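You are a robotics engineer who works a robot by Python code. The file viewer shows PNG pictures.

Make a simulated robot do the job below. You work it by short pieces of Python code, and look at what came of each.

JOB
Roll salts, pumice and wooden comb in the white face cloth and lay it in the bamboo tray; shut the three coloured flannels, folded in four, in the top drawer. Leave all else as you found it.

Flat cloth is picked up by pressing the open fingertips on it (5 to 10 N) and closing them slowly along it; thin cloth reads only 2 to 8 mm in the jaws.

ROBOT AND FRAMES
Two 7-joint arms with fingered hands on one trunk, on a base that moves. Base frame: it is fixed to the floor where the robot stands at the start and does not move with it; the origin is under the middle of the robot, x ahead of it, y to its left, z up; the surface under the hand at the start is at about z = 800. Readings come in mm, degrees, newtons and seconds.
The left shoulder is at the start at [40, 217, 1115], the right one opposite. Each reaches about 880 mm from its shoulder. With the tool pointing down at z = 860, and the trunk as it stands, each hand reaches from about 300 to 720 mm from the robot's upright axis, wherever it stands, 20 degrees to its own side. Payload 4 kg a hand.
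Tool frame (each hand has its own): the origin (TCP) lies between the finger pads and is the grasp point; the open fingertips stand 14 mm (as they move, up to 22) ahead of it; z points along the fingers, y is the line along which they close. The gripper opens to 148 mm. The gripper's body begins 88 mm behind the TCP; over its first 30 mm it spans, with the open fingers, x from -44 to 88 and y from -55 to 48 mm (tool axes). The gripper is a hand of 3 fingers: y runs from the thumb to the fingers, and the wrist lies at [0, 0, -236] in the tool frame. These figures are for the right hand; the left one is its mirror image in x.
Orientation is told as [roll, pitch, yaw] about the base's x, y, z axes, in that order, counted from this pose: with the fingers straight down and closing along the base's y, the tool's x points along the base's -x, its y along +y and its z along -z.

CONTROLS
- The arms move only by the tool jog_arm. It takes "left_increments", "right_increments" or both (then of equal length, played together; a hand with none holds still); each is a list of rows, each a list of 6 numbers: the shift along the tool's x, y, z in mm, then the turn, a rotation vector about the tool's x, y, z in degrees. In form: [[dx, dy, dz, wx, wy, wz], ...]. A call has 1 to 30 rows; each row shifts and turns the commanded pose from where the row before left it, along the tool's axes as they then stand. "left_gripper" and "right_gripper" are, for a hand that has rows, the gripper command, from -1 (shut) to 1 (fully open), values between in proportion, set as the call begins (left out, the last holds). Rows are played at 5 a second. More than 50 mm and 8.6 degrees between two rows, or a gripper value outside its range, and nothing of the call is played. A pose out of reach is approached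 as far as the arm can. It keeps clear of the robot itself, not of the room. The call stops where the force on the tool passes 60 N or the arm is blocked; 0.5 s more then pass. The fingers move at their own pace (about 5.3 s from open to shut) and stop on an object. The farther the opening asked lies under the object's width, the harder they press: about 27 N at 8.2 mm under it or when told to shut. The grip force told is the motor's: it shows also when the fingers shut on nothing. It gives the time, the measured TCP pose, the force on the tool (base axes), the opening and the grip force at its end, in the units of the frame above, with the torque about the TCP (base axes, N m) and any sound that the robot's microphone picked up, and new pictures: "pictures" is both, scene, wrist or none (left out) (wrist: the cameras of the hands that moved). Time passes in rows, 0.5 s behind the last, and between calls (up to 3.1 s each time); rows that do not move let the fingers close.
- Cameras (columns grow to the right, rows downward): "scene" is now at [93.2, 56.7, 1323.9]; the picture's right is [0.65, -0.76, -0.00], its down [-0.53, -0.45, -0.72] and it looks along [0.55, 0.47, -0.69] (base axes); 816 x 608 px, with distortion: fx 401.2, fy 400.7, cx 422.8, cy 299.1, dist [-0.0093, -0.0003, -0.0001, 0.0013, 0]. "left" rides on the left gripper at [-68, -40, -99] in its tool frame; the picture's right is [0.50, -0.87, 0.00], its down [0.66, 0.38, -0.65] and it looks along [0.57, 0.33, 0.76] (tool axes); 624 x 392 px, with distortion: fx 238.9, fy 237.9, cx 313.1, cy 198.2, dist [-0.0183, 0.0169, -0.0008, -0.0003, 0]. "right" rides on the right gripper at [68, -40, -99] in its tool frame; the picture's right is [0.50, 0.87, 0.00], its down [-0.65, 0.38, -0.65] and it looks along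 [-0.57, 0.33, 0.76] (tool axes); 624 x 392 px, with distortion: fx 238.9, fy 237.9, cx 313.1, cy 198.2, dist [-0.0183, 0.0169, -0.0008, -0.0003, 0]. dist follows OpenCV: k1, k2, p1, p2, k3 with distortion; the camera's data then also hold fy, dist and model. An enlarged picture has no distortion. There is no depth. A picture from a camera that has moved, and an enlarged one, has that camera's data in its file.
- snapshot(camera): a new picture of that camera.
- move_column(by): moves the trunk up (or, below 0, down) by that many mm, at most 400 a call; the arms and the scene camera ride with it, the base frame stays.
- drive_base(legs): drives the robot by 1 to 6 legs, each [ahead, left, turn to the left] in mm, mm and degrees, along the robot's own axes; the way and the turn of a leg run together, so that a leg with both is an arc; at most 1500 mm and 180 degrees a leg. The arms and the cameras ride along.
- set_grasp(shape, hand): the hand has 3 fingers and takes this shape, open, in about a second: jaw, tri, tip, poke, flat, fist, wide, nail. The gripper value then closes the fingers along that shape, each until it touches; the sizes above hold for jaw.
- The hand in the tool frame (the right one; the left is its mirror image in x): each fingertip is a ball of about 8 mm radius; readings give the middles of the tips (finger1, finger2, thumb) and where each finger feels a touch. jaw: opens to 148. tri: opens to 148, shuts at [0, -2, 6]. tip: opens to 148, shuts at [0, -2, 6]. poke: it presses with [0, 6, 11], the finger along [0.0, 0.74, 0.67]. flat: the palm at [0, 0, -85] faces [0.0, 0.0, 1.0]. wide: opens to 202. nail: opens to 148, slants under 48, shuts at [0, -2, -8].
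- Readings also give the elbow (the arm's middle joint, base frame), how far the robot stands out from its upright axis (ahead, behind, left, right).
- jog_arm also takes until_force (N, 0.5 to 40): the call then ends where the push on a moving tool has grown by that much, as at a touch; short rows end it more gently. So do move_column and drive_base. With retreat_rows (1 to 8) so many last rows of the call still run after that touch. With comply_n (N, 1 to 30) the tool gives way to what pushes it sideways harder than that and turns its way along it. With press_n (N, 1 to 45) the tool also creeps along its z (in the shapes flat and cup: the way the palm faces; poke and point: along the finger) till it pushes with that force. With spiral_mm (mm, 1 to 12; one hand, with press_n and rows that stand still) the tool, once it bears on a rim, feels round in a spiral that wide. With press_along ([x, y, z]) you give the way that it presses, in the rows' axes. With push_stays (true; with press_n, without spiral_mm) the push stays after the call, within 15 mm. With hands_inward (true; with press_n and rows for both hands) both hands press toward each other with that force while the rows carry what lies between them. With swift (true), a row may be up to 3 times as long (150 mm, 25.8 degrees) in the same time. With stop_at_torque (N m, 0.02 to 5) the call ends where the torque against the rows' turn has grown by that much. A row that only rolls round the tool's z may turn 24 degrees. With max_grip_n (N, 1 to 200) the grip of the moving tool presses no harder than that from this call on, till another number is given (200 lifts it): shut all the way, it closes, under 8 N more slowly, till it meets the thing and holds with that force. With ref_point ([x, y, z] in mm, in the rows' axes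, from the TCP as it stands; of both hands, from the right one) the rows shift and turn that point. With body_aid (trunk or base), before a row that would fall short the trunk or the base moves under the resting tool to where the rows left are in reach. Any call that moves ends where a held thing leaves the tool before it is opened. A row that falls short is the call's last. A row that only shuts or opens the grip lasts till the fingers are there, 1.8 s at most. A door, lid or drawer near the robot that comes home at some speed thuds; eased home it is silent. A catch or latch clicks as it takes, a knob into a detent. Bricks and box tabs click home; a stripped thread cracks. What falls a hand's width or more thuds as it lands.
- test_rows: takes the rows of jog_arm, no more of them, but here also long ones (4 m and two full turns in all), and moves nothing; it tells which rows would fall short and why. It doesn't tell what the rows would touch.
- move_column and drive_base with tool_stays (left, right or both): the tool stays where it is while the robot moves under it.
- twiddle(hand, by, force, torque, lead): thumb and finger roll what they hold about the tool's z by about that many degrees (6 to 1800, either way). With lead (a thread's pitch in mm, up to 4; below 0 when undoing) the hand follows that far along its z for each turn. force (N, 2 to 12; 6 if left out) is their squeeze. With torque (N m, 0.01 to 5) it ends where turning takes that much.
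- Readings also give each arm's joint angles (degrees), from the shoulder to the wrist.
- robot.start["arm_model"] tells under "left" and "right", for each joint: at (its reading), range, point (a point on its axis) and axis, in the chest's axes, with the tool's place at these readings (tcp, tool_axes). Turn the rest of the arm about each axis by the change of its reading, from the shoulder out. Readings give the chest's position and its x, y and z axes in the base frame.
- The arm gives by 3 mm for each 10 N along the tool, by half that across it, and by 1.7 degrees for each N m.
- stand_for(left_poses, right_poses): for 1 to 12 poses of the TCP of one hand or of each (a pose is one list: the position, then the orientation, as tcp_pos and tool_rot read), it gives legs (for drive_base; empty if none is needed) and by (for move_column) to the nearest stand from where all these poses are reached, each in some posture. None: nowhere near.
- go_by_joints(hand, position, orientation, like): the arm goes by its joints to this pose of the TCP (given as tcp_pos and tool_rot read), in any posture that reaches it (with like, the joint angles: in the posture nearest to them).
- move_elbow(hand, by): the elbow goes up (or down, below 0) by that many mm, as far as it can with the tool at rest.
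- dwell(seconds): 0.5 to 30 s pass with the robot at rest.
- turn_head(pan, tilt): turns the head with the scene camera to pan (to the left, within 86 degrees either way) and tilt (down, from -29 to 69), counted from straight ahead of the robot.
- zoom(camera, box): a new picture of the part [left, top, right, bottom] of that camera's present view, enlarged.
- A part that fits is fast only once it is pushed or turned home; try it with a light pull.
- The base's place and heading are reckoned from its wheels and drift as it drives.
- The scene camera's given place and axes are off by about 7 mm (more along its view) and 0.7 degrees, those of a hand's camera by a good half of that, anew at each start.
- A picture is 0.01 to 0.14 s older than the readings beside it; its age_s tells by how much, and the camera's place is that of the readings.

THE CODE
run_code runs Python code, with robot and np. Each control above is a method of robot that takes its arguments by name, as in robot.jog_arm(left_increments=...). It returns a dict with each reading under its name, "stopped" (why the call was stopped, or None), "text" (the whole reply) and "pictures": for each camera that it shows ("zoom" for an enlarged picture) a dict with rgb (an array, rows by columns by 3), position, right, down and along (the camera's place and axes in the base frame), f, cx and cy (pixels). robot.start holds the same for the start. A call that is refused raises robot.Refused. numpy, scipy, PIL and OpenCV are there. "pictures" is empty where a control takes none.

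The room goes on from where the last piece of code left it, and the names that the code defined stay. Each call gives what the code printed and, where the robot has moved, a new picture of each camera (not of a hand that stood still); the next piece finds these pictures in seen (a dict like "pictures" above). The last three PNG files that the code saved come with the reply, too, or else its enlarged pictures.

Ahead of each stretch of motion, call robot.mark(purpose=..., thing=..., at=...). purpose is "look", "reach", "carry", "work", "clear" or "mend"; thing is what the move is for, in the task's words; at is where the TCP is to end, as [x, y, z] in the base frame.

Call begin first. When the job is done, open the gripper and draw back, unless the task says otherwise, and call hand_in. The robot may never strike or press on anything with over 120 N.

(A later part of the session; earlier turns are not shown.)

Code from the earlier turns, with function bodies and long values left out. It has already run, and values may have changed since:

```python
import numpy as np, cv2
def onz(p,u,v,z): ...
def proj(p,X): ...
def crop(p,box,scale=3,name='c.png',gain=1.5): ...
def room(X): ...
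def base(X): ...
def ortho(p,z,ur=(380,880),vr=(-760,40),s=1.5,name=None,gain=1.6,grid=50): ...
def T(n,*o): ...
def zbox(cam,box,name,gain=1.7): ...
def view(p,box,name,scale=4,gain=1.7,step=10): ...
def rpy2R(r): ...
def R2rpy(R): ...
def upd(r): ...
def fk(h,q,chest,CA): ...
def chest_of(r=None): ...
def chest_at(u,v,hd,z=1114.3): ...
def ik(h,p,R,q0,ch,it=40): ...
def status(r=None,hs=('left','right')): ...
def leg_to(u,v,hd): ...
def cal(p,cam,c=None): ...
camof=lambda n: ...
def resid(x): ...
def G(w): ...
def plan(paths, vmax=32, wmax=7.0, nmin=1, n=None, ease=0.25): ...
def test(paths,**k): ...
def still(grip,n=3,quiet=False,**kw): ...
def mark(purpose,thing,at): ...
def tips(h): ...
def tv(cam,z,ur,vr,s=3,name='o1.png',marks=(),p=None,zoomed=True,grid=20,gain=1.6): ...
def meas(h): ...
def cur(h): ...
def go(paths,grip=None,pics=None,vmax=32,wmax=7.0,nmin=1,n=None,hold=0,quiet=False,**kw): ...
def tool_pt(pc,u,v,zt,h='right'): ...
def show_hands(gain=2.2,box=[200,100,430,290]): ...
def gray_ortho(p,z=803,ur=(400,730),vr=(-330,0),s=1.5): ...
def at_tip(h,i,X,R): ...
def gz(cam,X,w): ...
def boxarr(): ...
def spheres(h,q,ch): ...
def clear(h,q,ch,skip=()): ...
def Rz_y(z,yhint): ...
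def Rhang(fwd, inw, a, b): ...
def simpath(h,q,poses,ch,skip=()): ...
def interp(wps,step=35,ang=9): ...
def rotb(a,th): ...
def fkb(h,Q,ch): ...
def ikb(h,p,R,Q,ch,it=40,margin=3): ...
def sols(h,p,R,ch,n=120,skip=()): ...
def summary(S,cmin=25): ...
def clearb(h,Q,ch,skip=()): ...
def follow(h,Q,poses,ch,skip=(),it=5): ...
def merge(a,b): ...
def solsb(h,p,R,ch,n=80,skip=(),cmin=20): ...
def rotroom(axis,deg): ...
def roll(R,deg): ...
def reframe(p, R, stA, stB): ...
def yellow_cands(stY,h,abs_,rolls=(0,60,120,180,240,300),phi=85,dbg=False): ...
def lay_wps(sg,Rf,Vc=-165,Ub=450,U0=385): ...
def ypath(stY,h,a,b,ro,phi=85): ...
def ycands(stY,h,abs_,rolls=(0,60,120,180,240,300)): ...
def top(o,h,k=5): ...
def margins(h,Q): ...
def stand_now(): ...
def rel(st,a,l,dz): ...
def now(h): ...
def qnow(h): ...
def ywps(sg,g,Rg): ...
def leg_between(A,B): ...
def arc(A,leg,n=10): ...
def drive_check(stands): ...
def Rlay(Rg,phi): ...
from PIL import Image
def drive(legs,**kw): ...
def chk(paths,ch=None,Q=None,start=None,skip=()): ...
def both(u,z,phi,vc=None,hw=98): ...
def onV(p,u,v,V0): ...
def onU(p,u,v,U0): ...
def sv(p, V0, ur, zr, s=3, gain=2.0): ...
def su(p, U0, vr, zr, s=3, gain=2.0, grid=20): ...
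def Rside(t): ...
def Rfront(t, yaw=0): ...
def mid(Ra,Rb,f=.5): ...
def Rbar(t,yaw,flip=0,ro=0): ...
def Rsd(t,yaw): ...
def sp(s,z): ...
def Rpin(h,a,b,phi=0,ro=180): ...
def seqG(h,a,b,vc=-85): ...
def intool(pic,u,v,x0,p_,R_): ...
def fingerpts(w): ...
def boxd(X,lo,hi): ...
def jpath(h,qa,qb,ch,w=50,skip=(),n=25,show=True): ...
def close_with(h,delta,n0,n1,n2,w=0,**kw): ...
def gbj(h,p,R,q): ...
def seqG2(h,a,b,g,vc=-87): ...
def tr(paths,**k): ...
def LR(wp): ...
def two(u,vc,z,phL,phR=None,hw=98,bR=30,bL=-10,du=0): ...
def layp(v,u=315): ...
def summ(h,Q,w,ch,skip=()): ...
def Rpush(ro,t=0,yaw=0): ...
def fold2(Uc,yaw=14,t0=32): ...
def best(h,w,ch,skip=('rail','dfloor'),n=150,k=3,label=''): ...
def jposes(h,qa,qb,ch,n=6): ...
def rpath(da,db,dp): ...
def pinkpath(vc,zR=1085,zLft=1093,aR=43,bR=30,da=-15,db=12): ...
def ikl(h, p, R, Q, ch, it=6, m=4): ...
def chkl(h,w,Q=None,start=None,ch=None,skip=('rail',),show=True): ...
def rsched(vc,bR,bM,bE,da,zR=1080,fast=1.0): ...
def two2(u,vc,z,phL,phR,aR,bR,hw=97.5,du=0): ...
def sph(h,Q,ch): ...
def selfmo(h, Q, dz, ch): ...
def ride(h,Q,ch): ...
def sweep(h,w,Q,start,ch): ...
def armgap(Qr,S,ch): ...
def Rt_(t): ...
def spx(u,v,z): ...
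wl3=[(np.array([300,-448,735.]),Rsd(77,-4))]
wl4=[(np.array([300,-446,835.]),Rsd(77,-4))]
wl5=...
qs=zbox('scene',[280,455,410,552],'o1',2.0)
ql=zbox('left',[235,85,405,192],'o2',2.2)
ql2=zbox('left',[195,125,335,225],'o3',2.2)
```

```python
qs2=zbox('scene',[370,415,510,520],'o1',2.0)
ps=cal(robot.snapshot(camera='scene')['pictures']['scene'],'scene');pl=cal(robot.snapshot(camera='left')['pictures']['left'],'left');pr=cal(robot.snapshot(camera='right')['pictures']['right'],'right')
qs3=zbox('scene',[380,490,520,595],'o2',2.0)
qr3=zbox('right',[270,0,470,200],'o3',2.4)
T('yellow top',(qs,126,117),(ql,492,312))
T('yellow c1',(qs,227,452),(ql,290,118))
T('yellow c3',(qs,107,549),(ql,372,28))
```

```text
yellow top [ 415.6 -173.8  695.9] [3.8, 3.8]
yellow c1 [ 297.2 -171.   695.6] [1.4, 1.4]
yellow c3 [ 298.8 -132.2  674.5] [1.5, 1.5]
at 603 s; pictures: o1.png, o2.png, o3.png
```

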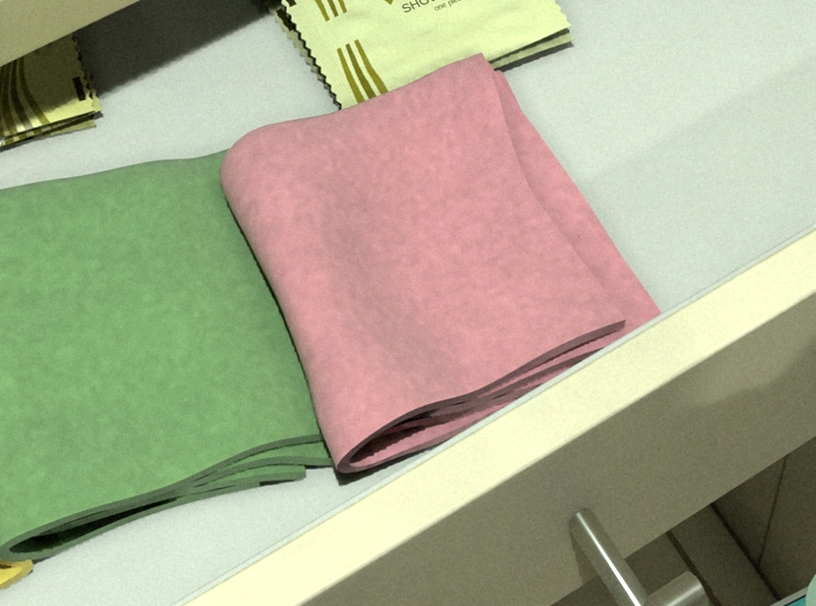

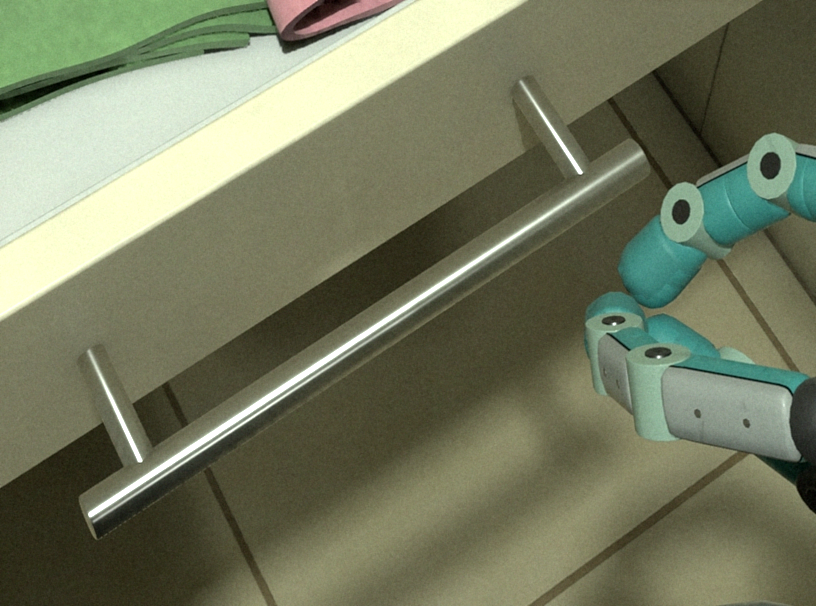

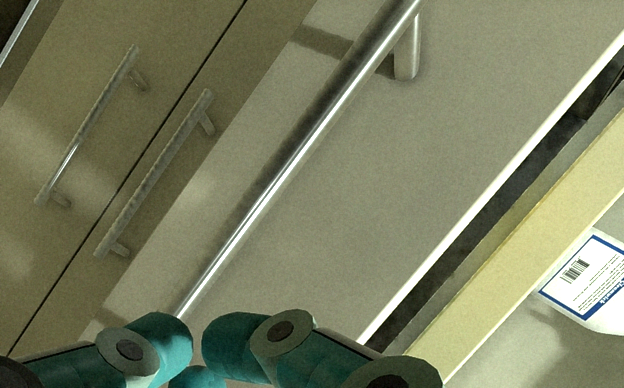

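```python
T('post base',(qs3,88,350),(qr3,406,72))
T('pink fold front',(qs2,340,466),(ql2,192,135))
T('pink top corner',(qs2,624,322),(ql2,108,222))
print(onz(qs3,92,517,698) if 'onz' in globals() else None, onz(qs3,640,158,698))
for (u,v) in [(380,35),(300,150),(215,265)]:
    print(onU(qr3,u,v,153).round(),onU(qr3,u,v,157).round())
ch=chest_of()
for t,yaw,Vp in [(35,15,-365),(35,25,-365),(38,30,-375),(32,30,-380),(30,35,-380)]:
    Rk2=Rbar(t,yaw,ro=0)
    w=[(np.array([125,Vp,706.]),Rk2),(np.array([378,Vp,706.]),Rk2)]
    print(t,yaw,Vp);chkl('right',w,skip=('rail','dfront','dhandle','dfloor','dleft','counter','cabinet'));tr({'right':w})
```

```text
post base [ 192.8 -278.4  697.9] [2.1, 2.1]
pink fold front [ 247.2 -377.8  689.8] [0.5, 0.5]
pink top corner [ 238.4 -487.8  697.9] [0.2, 0.2]
[ 210.4 -213.6  698. ] [ 259.7 -404.7  698. ]
[ 153. -296.  699.] [ 157. -293.  697.]
[ 153. -341.  701.] [ 157. -340.  699.]
[ 153. -394.  701.] [ 157. -394.  699.]
35 15 -365
[ 125. -365.  706.] err 0 cl -30 jump 6 [ -19.   -3.    3.  104. -150.   58.  102.] [-304. -286.  895.]
[ 378. -365.  706.] err 0 cl -75 jump 6 [  20.  -13.    3.   59. -158.   46.  106.] [ -61. -329.  924.]
13 rows: every row is in reach
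right 
35 25 -365
[ 125. -365.  706.] err 0 cl 3 jump 3 [ -15.    2.    2.  101. -146.   66.  100.] [-297. -325.  889.]
[ 378. -365.  706.] err 0 cl -40 jump 7 [  24.   -9.    1.   53. -150.   54.   99.] [ -47. -362.  932.]
13 rows: every row is in reach
right 
38 30 -375
[ 125. -375.  706.] err 0 cl 24 jump 3 [ -12.    5.    0.  101. -148.   72.  103.] [-288. -352.  888.]
[ 378. -375.  706.] err 0 cl -16 jump 7 [  28.   -7.   -1.   48. -150.   59.  100.] [ -32. -383.  944.]
13 rows: every row is in reach
right 
32 30 -380
[ 125. -380.  706.] err 0 cl 27 jump 6 [ -13.    6.    3.   97. -137.   69.   94.] [-291. -355.  888.]
[ 378. -380.  706.] err 0 cl -11 jump 8 [  28.   -6.    1.   44. -138.   56.   88.] [ -35. -391.  943.]
12 rows: every row is in reach
right 
30 35 -380
[ 125. -380.  706.] err 0 cl 42 jump 8 [ -11.    8.    2.   93. -132.   72.   89.] [-284. -374.  889.]
[ 378. -380.  706.] err 0 cl 6 jump 10 [  32.   -4.    1.   35. -131.   59.   79.] [ -18. -410.  959.]
13 rows: every row is in reach
right
at 603 s; pictures: scene
```

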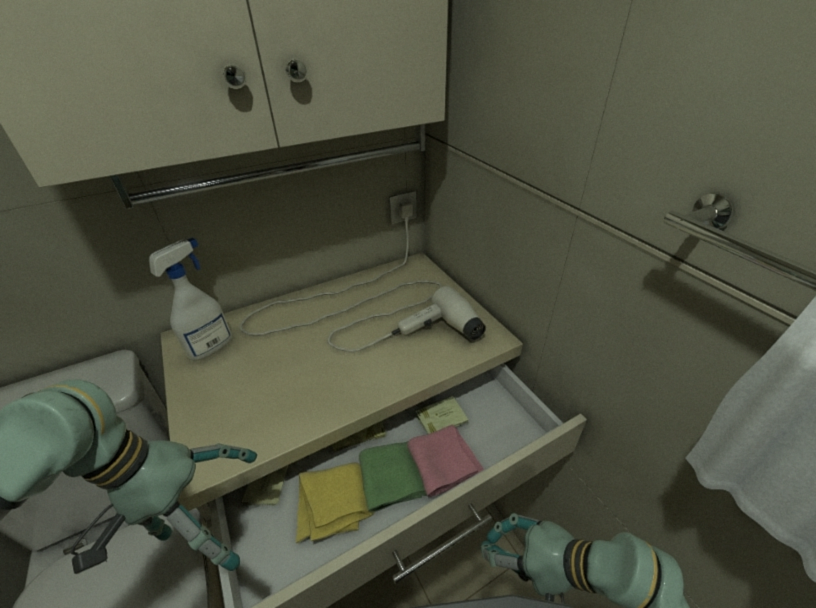

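```python
Rk2=Rbar(31,22,ro=0)
mark('reach','top drawer handle',[140,-372,713])
w=[(np.array([116,-388,718.]),mid(now('right')[1],Rk2,0.8)),(np.array([138,-372,713.]),Rk2)]
go({'right':w},grip={'right':12},vmax=14,wmax=5)
print(tips('right'))
qs3=zbox('scene',[380,490,520,595],'o2',2.0)
qr3=zbox('right',[230,90,410,230],'o3',2.4)
```

```text
t 605.6 stopped: None
right tcp [ 138.4 -372.1  713.3] z [0.79, 0.32, -0.52] y [0.5, 0.13, 0.85] F [-0.2 -1.3 -0.1] w 12.4 gf 0.1 elb [-293.5 -319.2  889. ] q [ -16.    1.    3.  101. -141.   62.   96.]
robot [-172.5 -129.7] hd -24.7 chest z 1248.3 out [480.0, 280.0, 570.0, 300.0]
[[ 143.2 -357.5  716.8]
 [ 150.5 -380.6  715.7]
 [ 136.2 -371.1  698.1]]
at 606 s; pictures: scene, right, o2.png, o3.png
```

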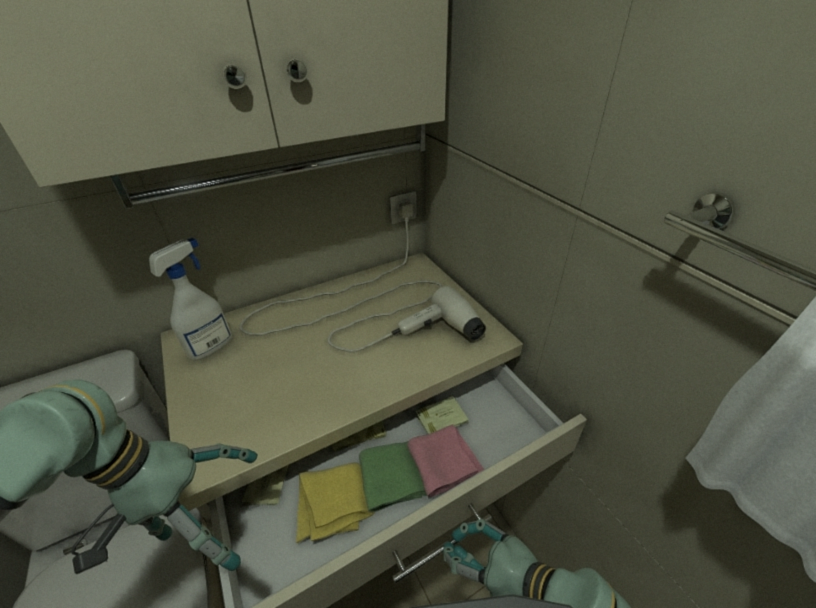

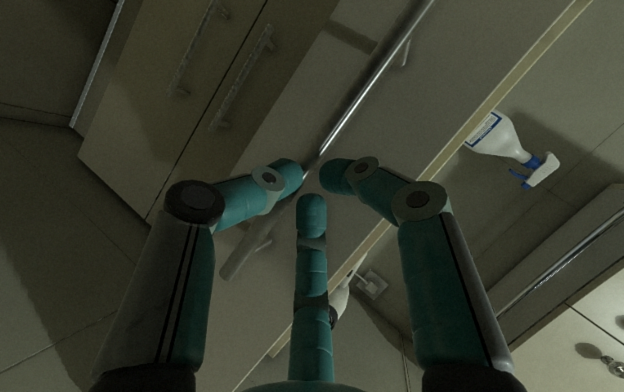

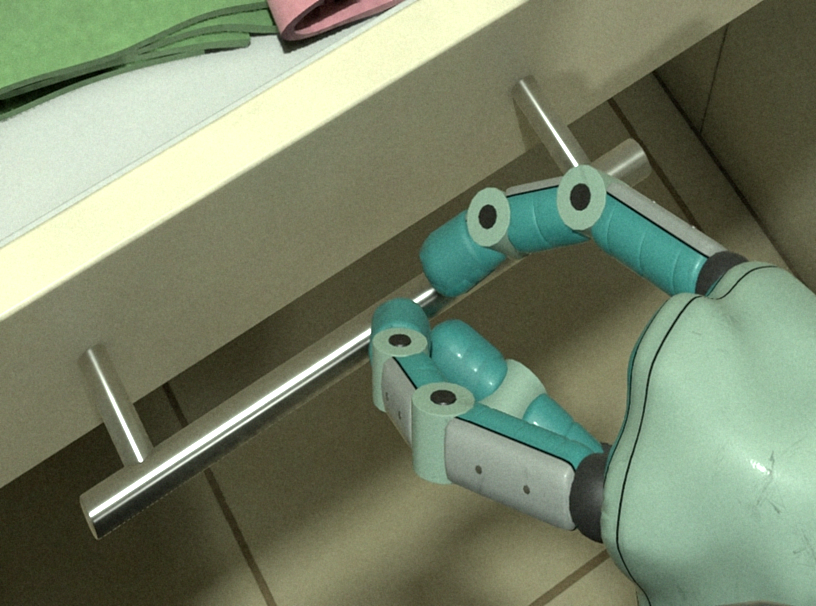

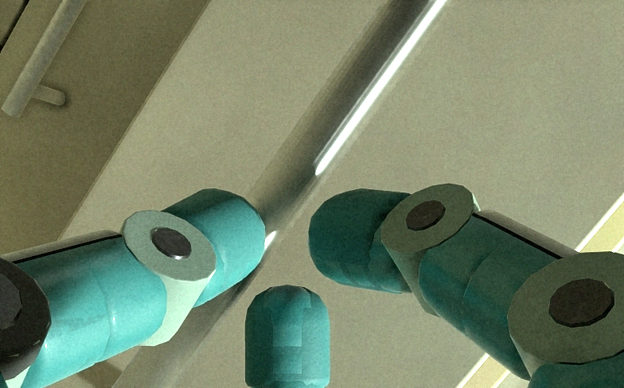

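```python
w=[(np.array([358,-372,713.]),Rk2)]
tr({'right':w},vmax=14)
mark('work','top drawer: push shut',[380,-372,713])
go({'right':w},vmax=14,until_force=None) if False else go({'right':w},vmax=14)
print(tips('right'))
tv('scene',700,(300,480),(-740,20),s=1.3,name='o2.png',zoomed=False)
```

```text
19 rows: every row is in reach
right 
t 609.9 stopped: None
right tcp [ 355.1 -374.8  711.4] z [0.79, 0.32, -0.52] y [0.51, 0.12, 0.85] F [-3.2  0.1  0. ] w 11.8 gf 0.0 elb [ -97.6 -393.1  911. ] q [  18.   -0.  -14.   63. -136.   44.  110.]
robot [-172.5 -129.7] hd -24.7 chest z 1248.4 out [610.0, 280.0, 580.0, 280.0]
  > right_touch: [-, -, [-2.2, -9.6, 10.1]]
[[ 362.8 -357.5  716.6]
 [ 370.  -380.6  715.4]
 [ 355.7 -371.   697.8]]
at 610 s; pictures: scene, right, o2.png
```

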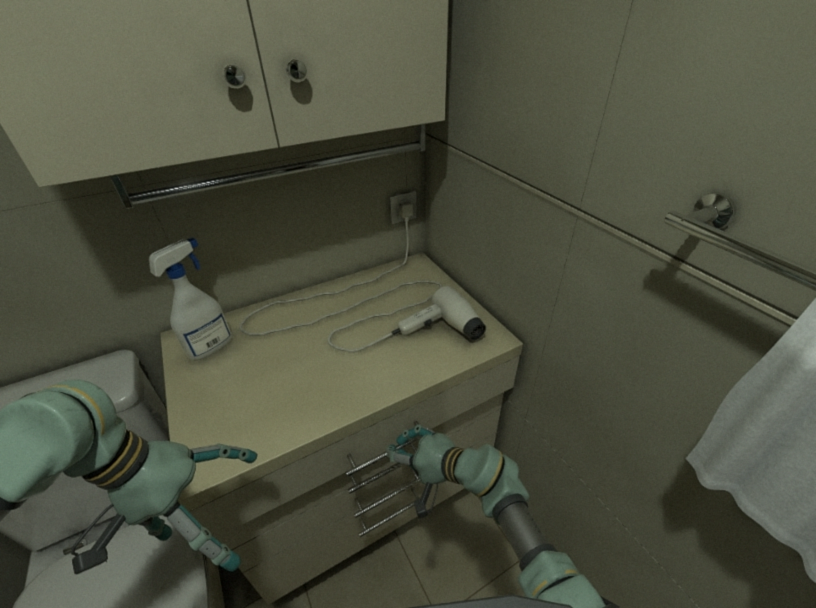

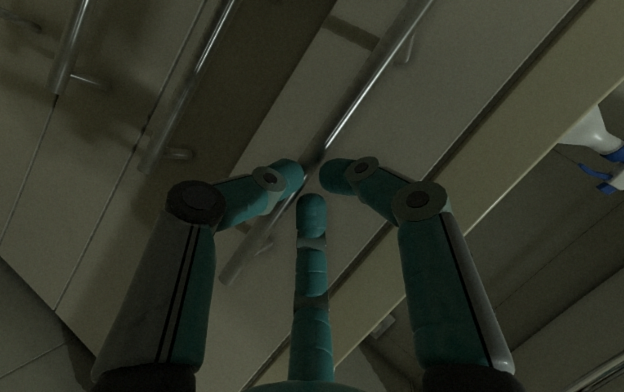

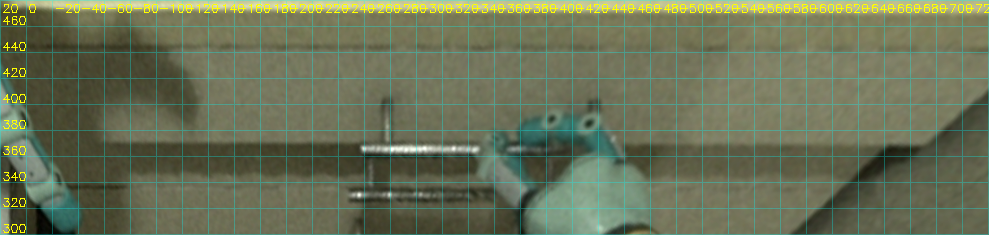

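```python
r=go({'right':[(np.array([396,-372,713.]),Rk2)]},n=12,until_force=7)
print([l for l in r['text'].split('\n') if 'sound' in l.lower() or 'click' in l.lower() or 'thud' in l.lower()])
print(tips('right'))
qs3=zbox('scene',[170,340,550,608],'o2',2.0)
```

```text
t 612.7 stopped: stopped in row 11 (right hand): the force on the tool changed by as much as was asked; the commanded pose now lies on the row's line, as far along as the tool got
right tcp [ 383.4 -374.6  710.2] z [0.79, 0.32, -0.52] y [0.51, 0.12, 0.85] F [-4.  -0.2  0.7] w 12.4 gf 0.1 elb [ -64.8 -394.1  925. ] q [  23.   -2.  -14.   54. -133.   42.  106.]
robot [-172.5 -129.7] hd -24.7 chest z 1248.4 out [640.0, 280.0, 580.0, 280.0]
  > right_touch: [-, -, [-1.8, -10.1, 10.4]]
  > heard: click
['heard: click']
[[ 388.2 -360.2  713.8]
 [ 395.4 -383.2  712.5]
 [ 381.  -373.6  695. ]]
at 613 s; pictures: scene, right, o2.png
```

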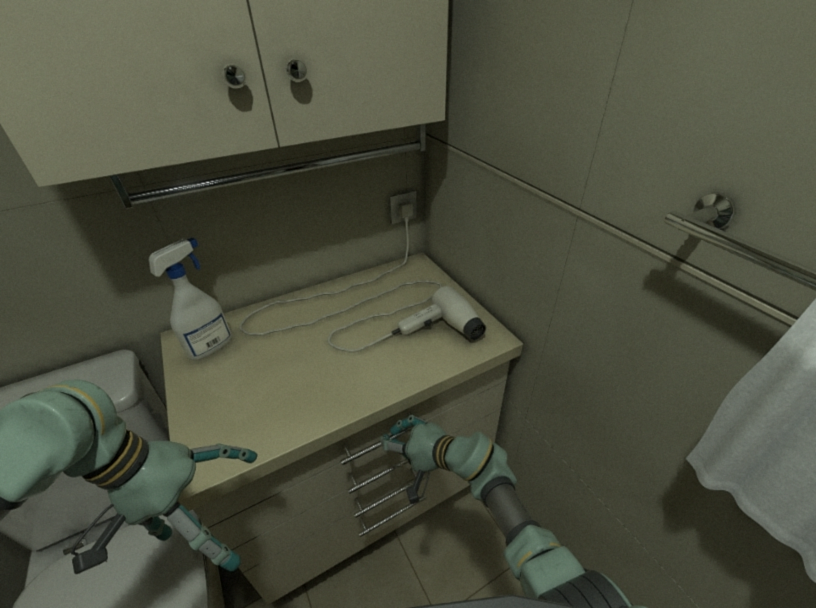

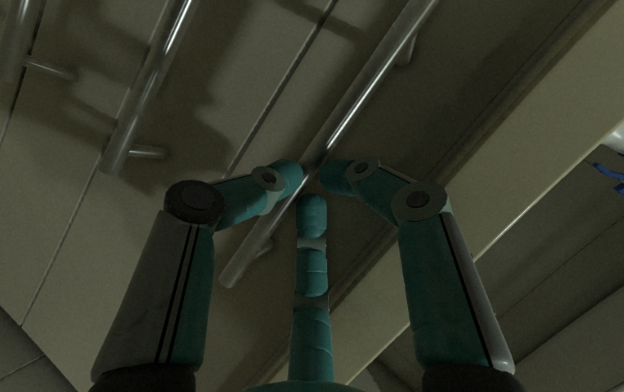

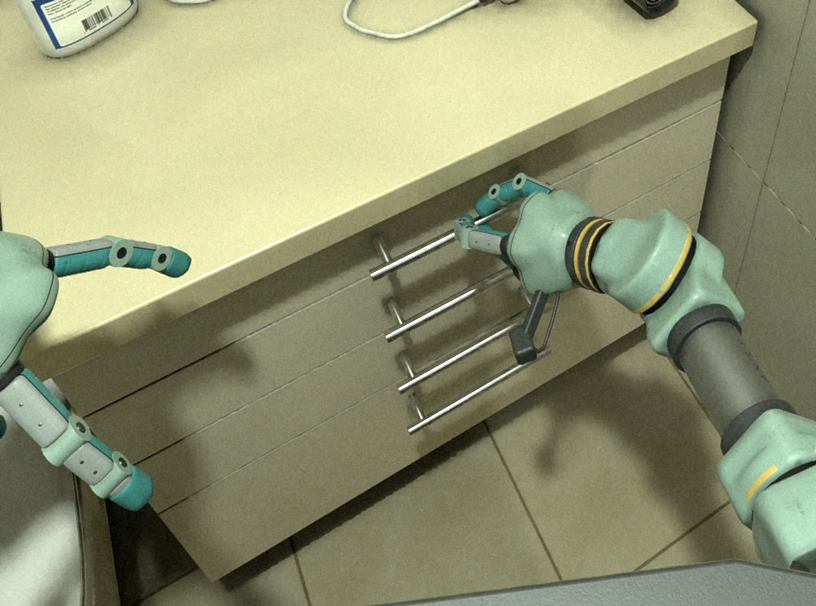

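```python
mark('clear','top drawer handle',[250,-395,750])
go({'right':[(np.array([335,-378,718.]),Rk2)]},vmax=20,quiet=True)
go({'right':[(np.array([250,-395,750.]),Rbar(36,24,ro=0))]},grip={'right':148},vmax=16,hold=8)
qs3=zbox('scene',[170,340,550,608],'o2',2.0)
mark('look','bamboo tray with the roll',now('left')[0])
r=robot.turn_head(pan=62,tilt=24);upd(r)
p=r['pictures']['scene'];Image.fromarray(np.clip(p['rgb']*1.6,0,255).astype(np.uint8)).save('o1.png')
```

```text
t 617.2 stopped: None
right tcp [ 250.1 -395.1  750.2] z [0.74, 0.33, -0.59] y [0.58, 0.14, 0.81] F [ 1.3 -0.3  0. ] w 146.8 gf 0.0 elb [-201.1 -419.7  892. ] q [   4.   10.  -14.   94. -151.   61.  125.]
robot [-172.5 -129.7] hd -24.7 chest z 1248.4 out [580.0, 280.0, 570.0, 340.0]
at 619 s; pictures: scene, right, o2.png, o1.png
```

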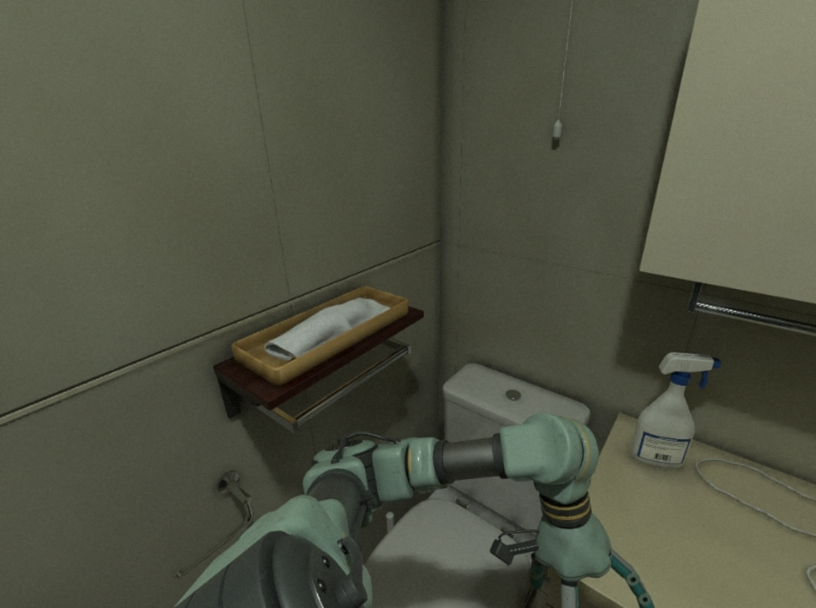

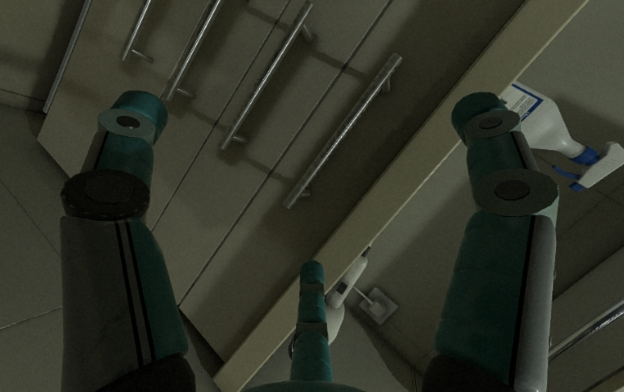

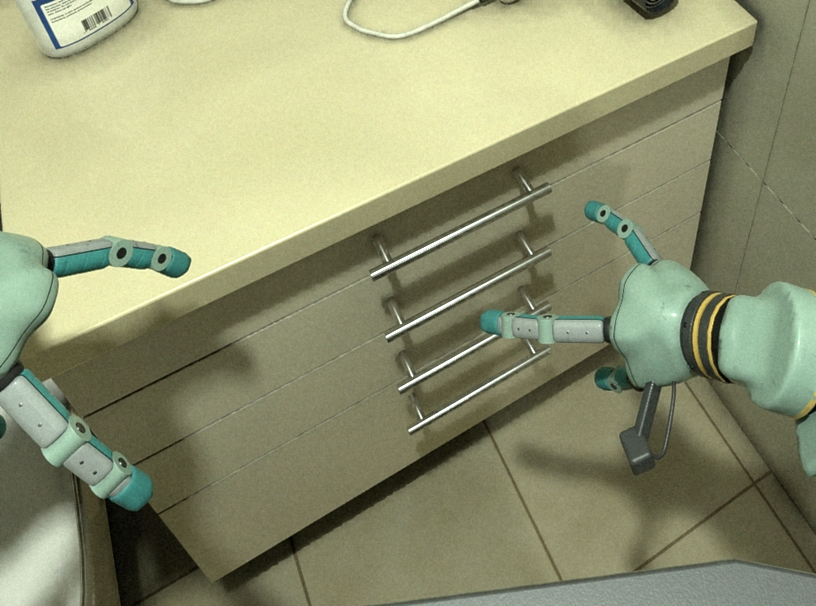

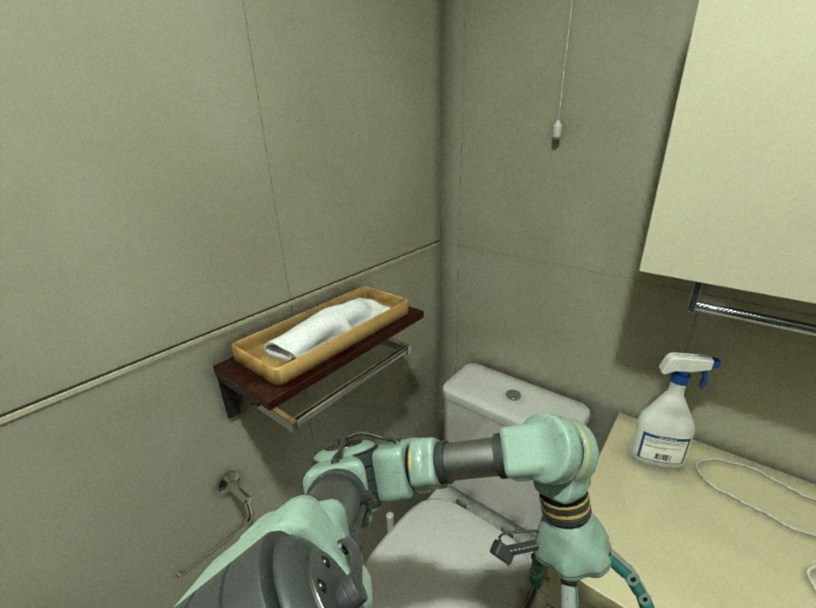

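```python
q=zbox('scene',[215,255,425,411],'o1',1.5)
Image.fromarray(np.clip(robot.start['pictures']['scene']['rgb']*1.5,0,255).astype(np.uint8)).save('o2.png')
status()
```

```text
t 619.0 stopped: None
left tcp [290.7 -59.3 902.7] z [-0.13, -0.32, -0.94] y [-0.32, -0.88, 0.35] F [-0.6  0.5 -0.1] w 147.2 gf 0.1 elb [ 182.8  248.  1044. ] q [  26.   51.  -26.  119.  114. -117.   -2.]
right tcp [ 250.1 -395.1  750.1] z [0.74, 0.33, -0.59] y [0.58, 0.14, 0.81] F [ 1.3 -0.4 -0.2] w 146.8 gf 0.2 elb [-201.1 -419.7  892. ] q [   4.   10.  -14.   94. -151.   61.  125.]
robot [-172.5 -129.7] hd -24.7 chest z 1248.4 out [580.0, 280.0, 570.0, 340.0]
at 619 s; pictures: o1.png, o2.png
```

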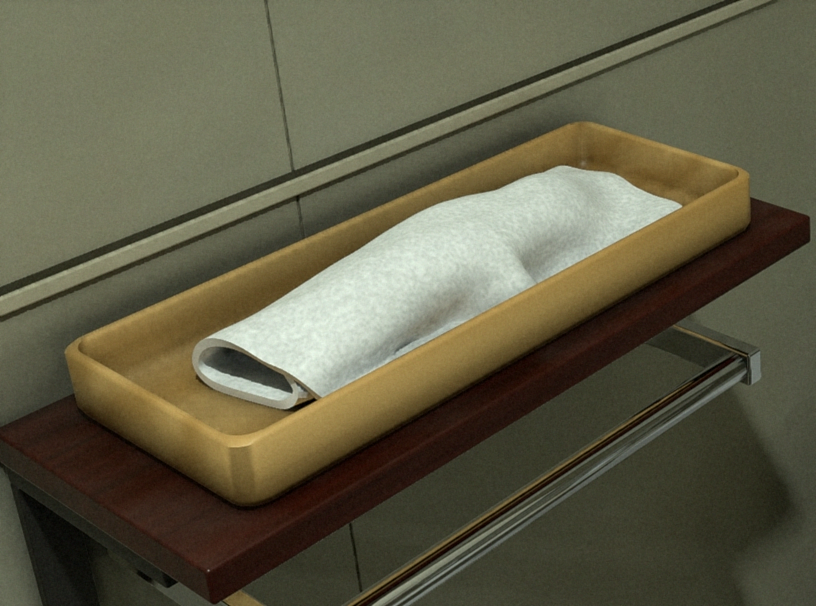

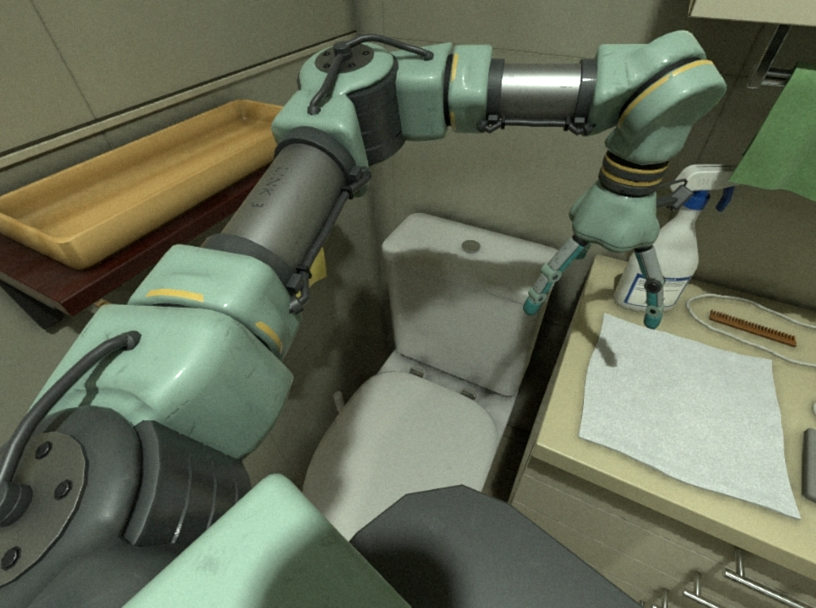

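Request:
hand_in()

```text
Handed in.
```

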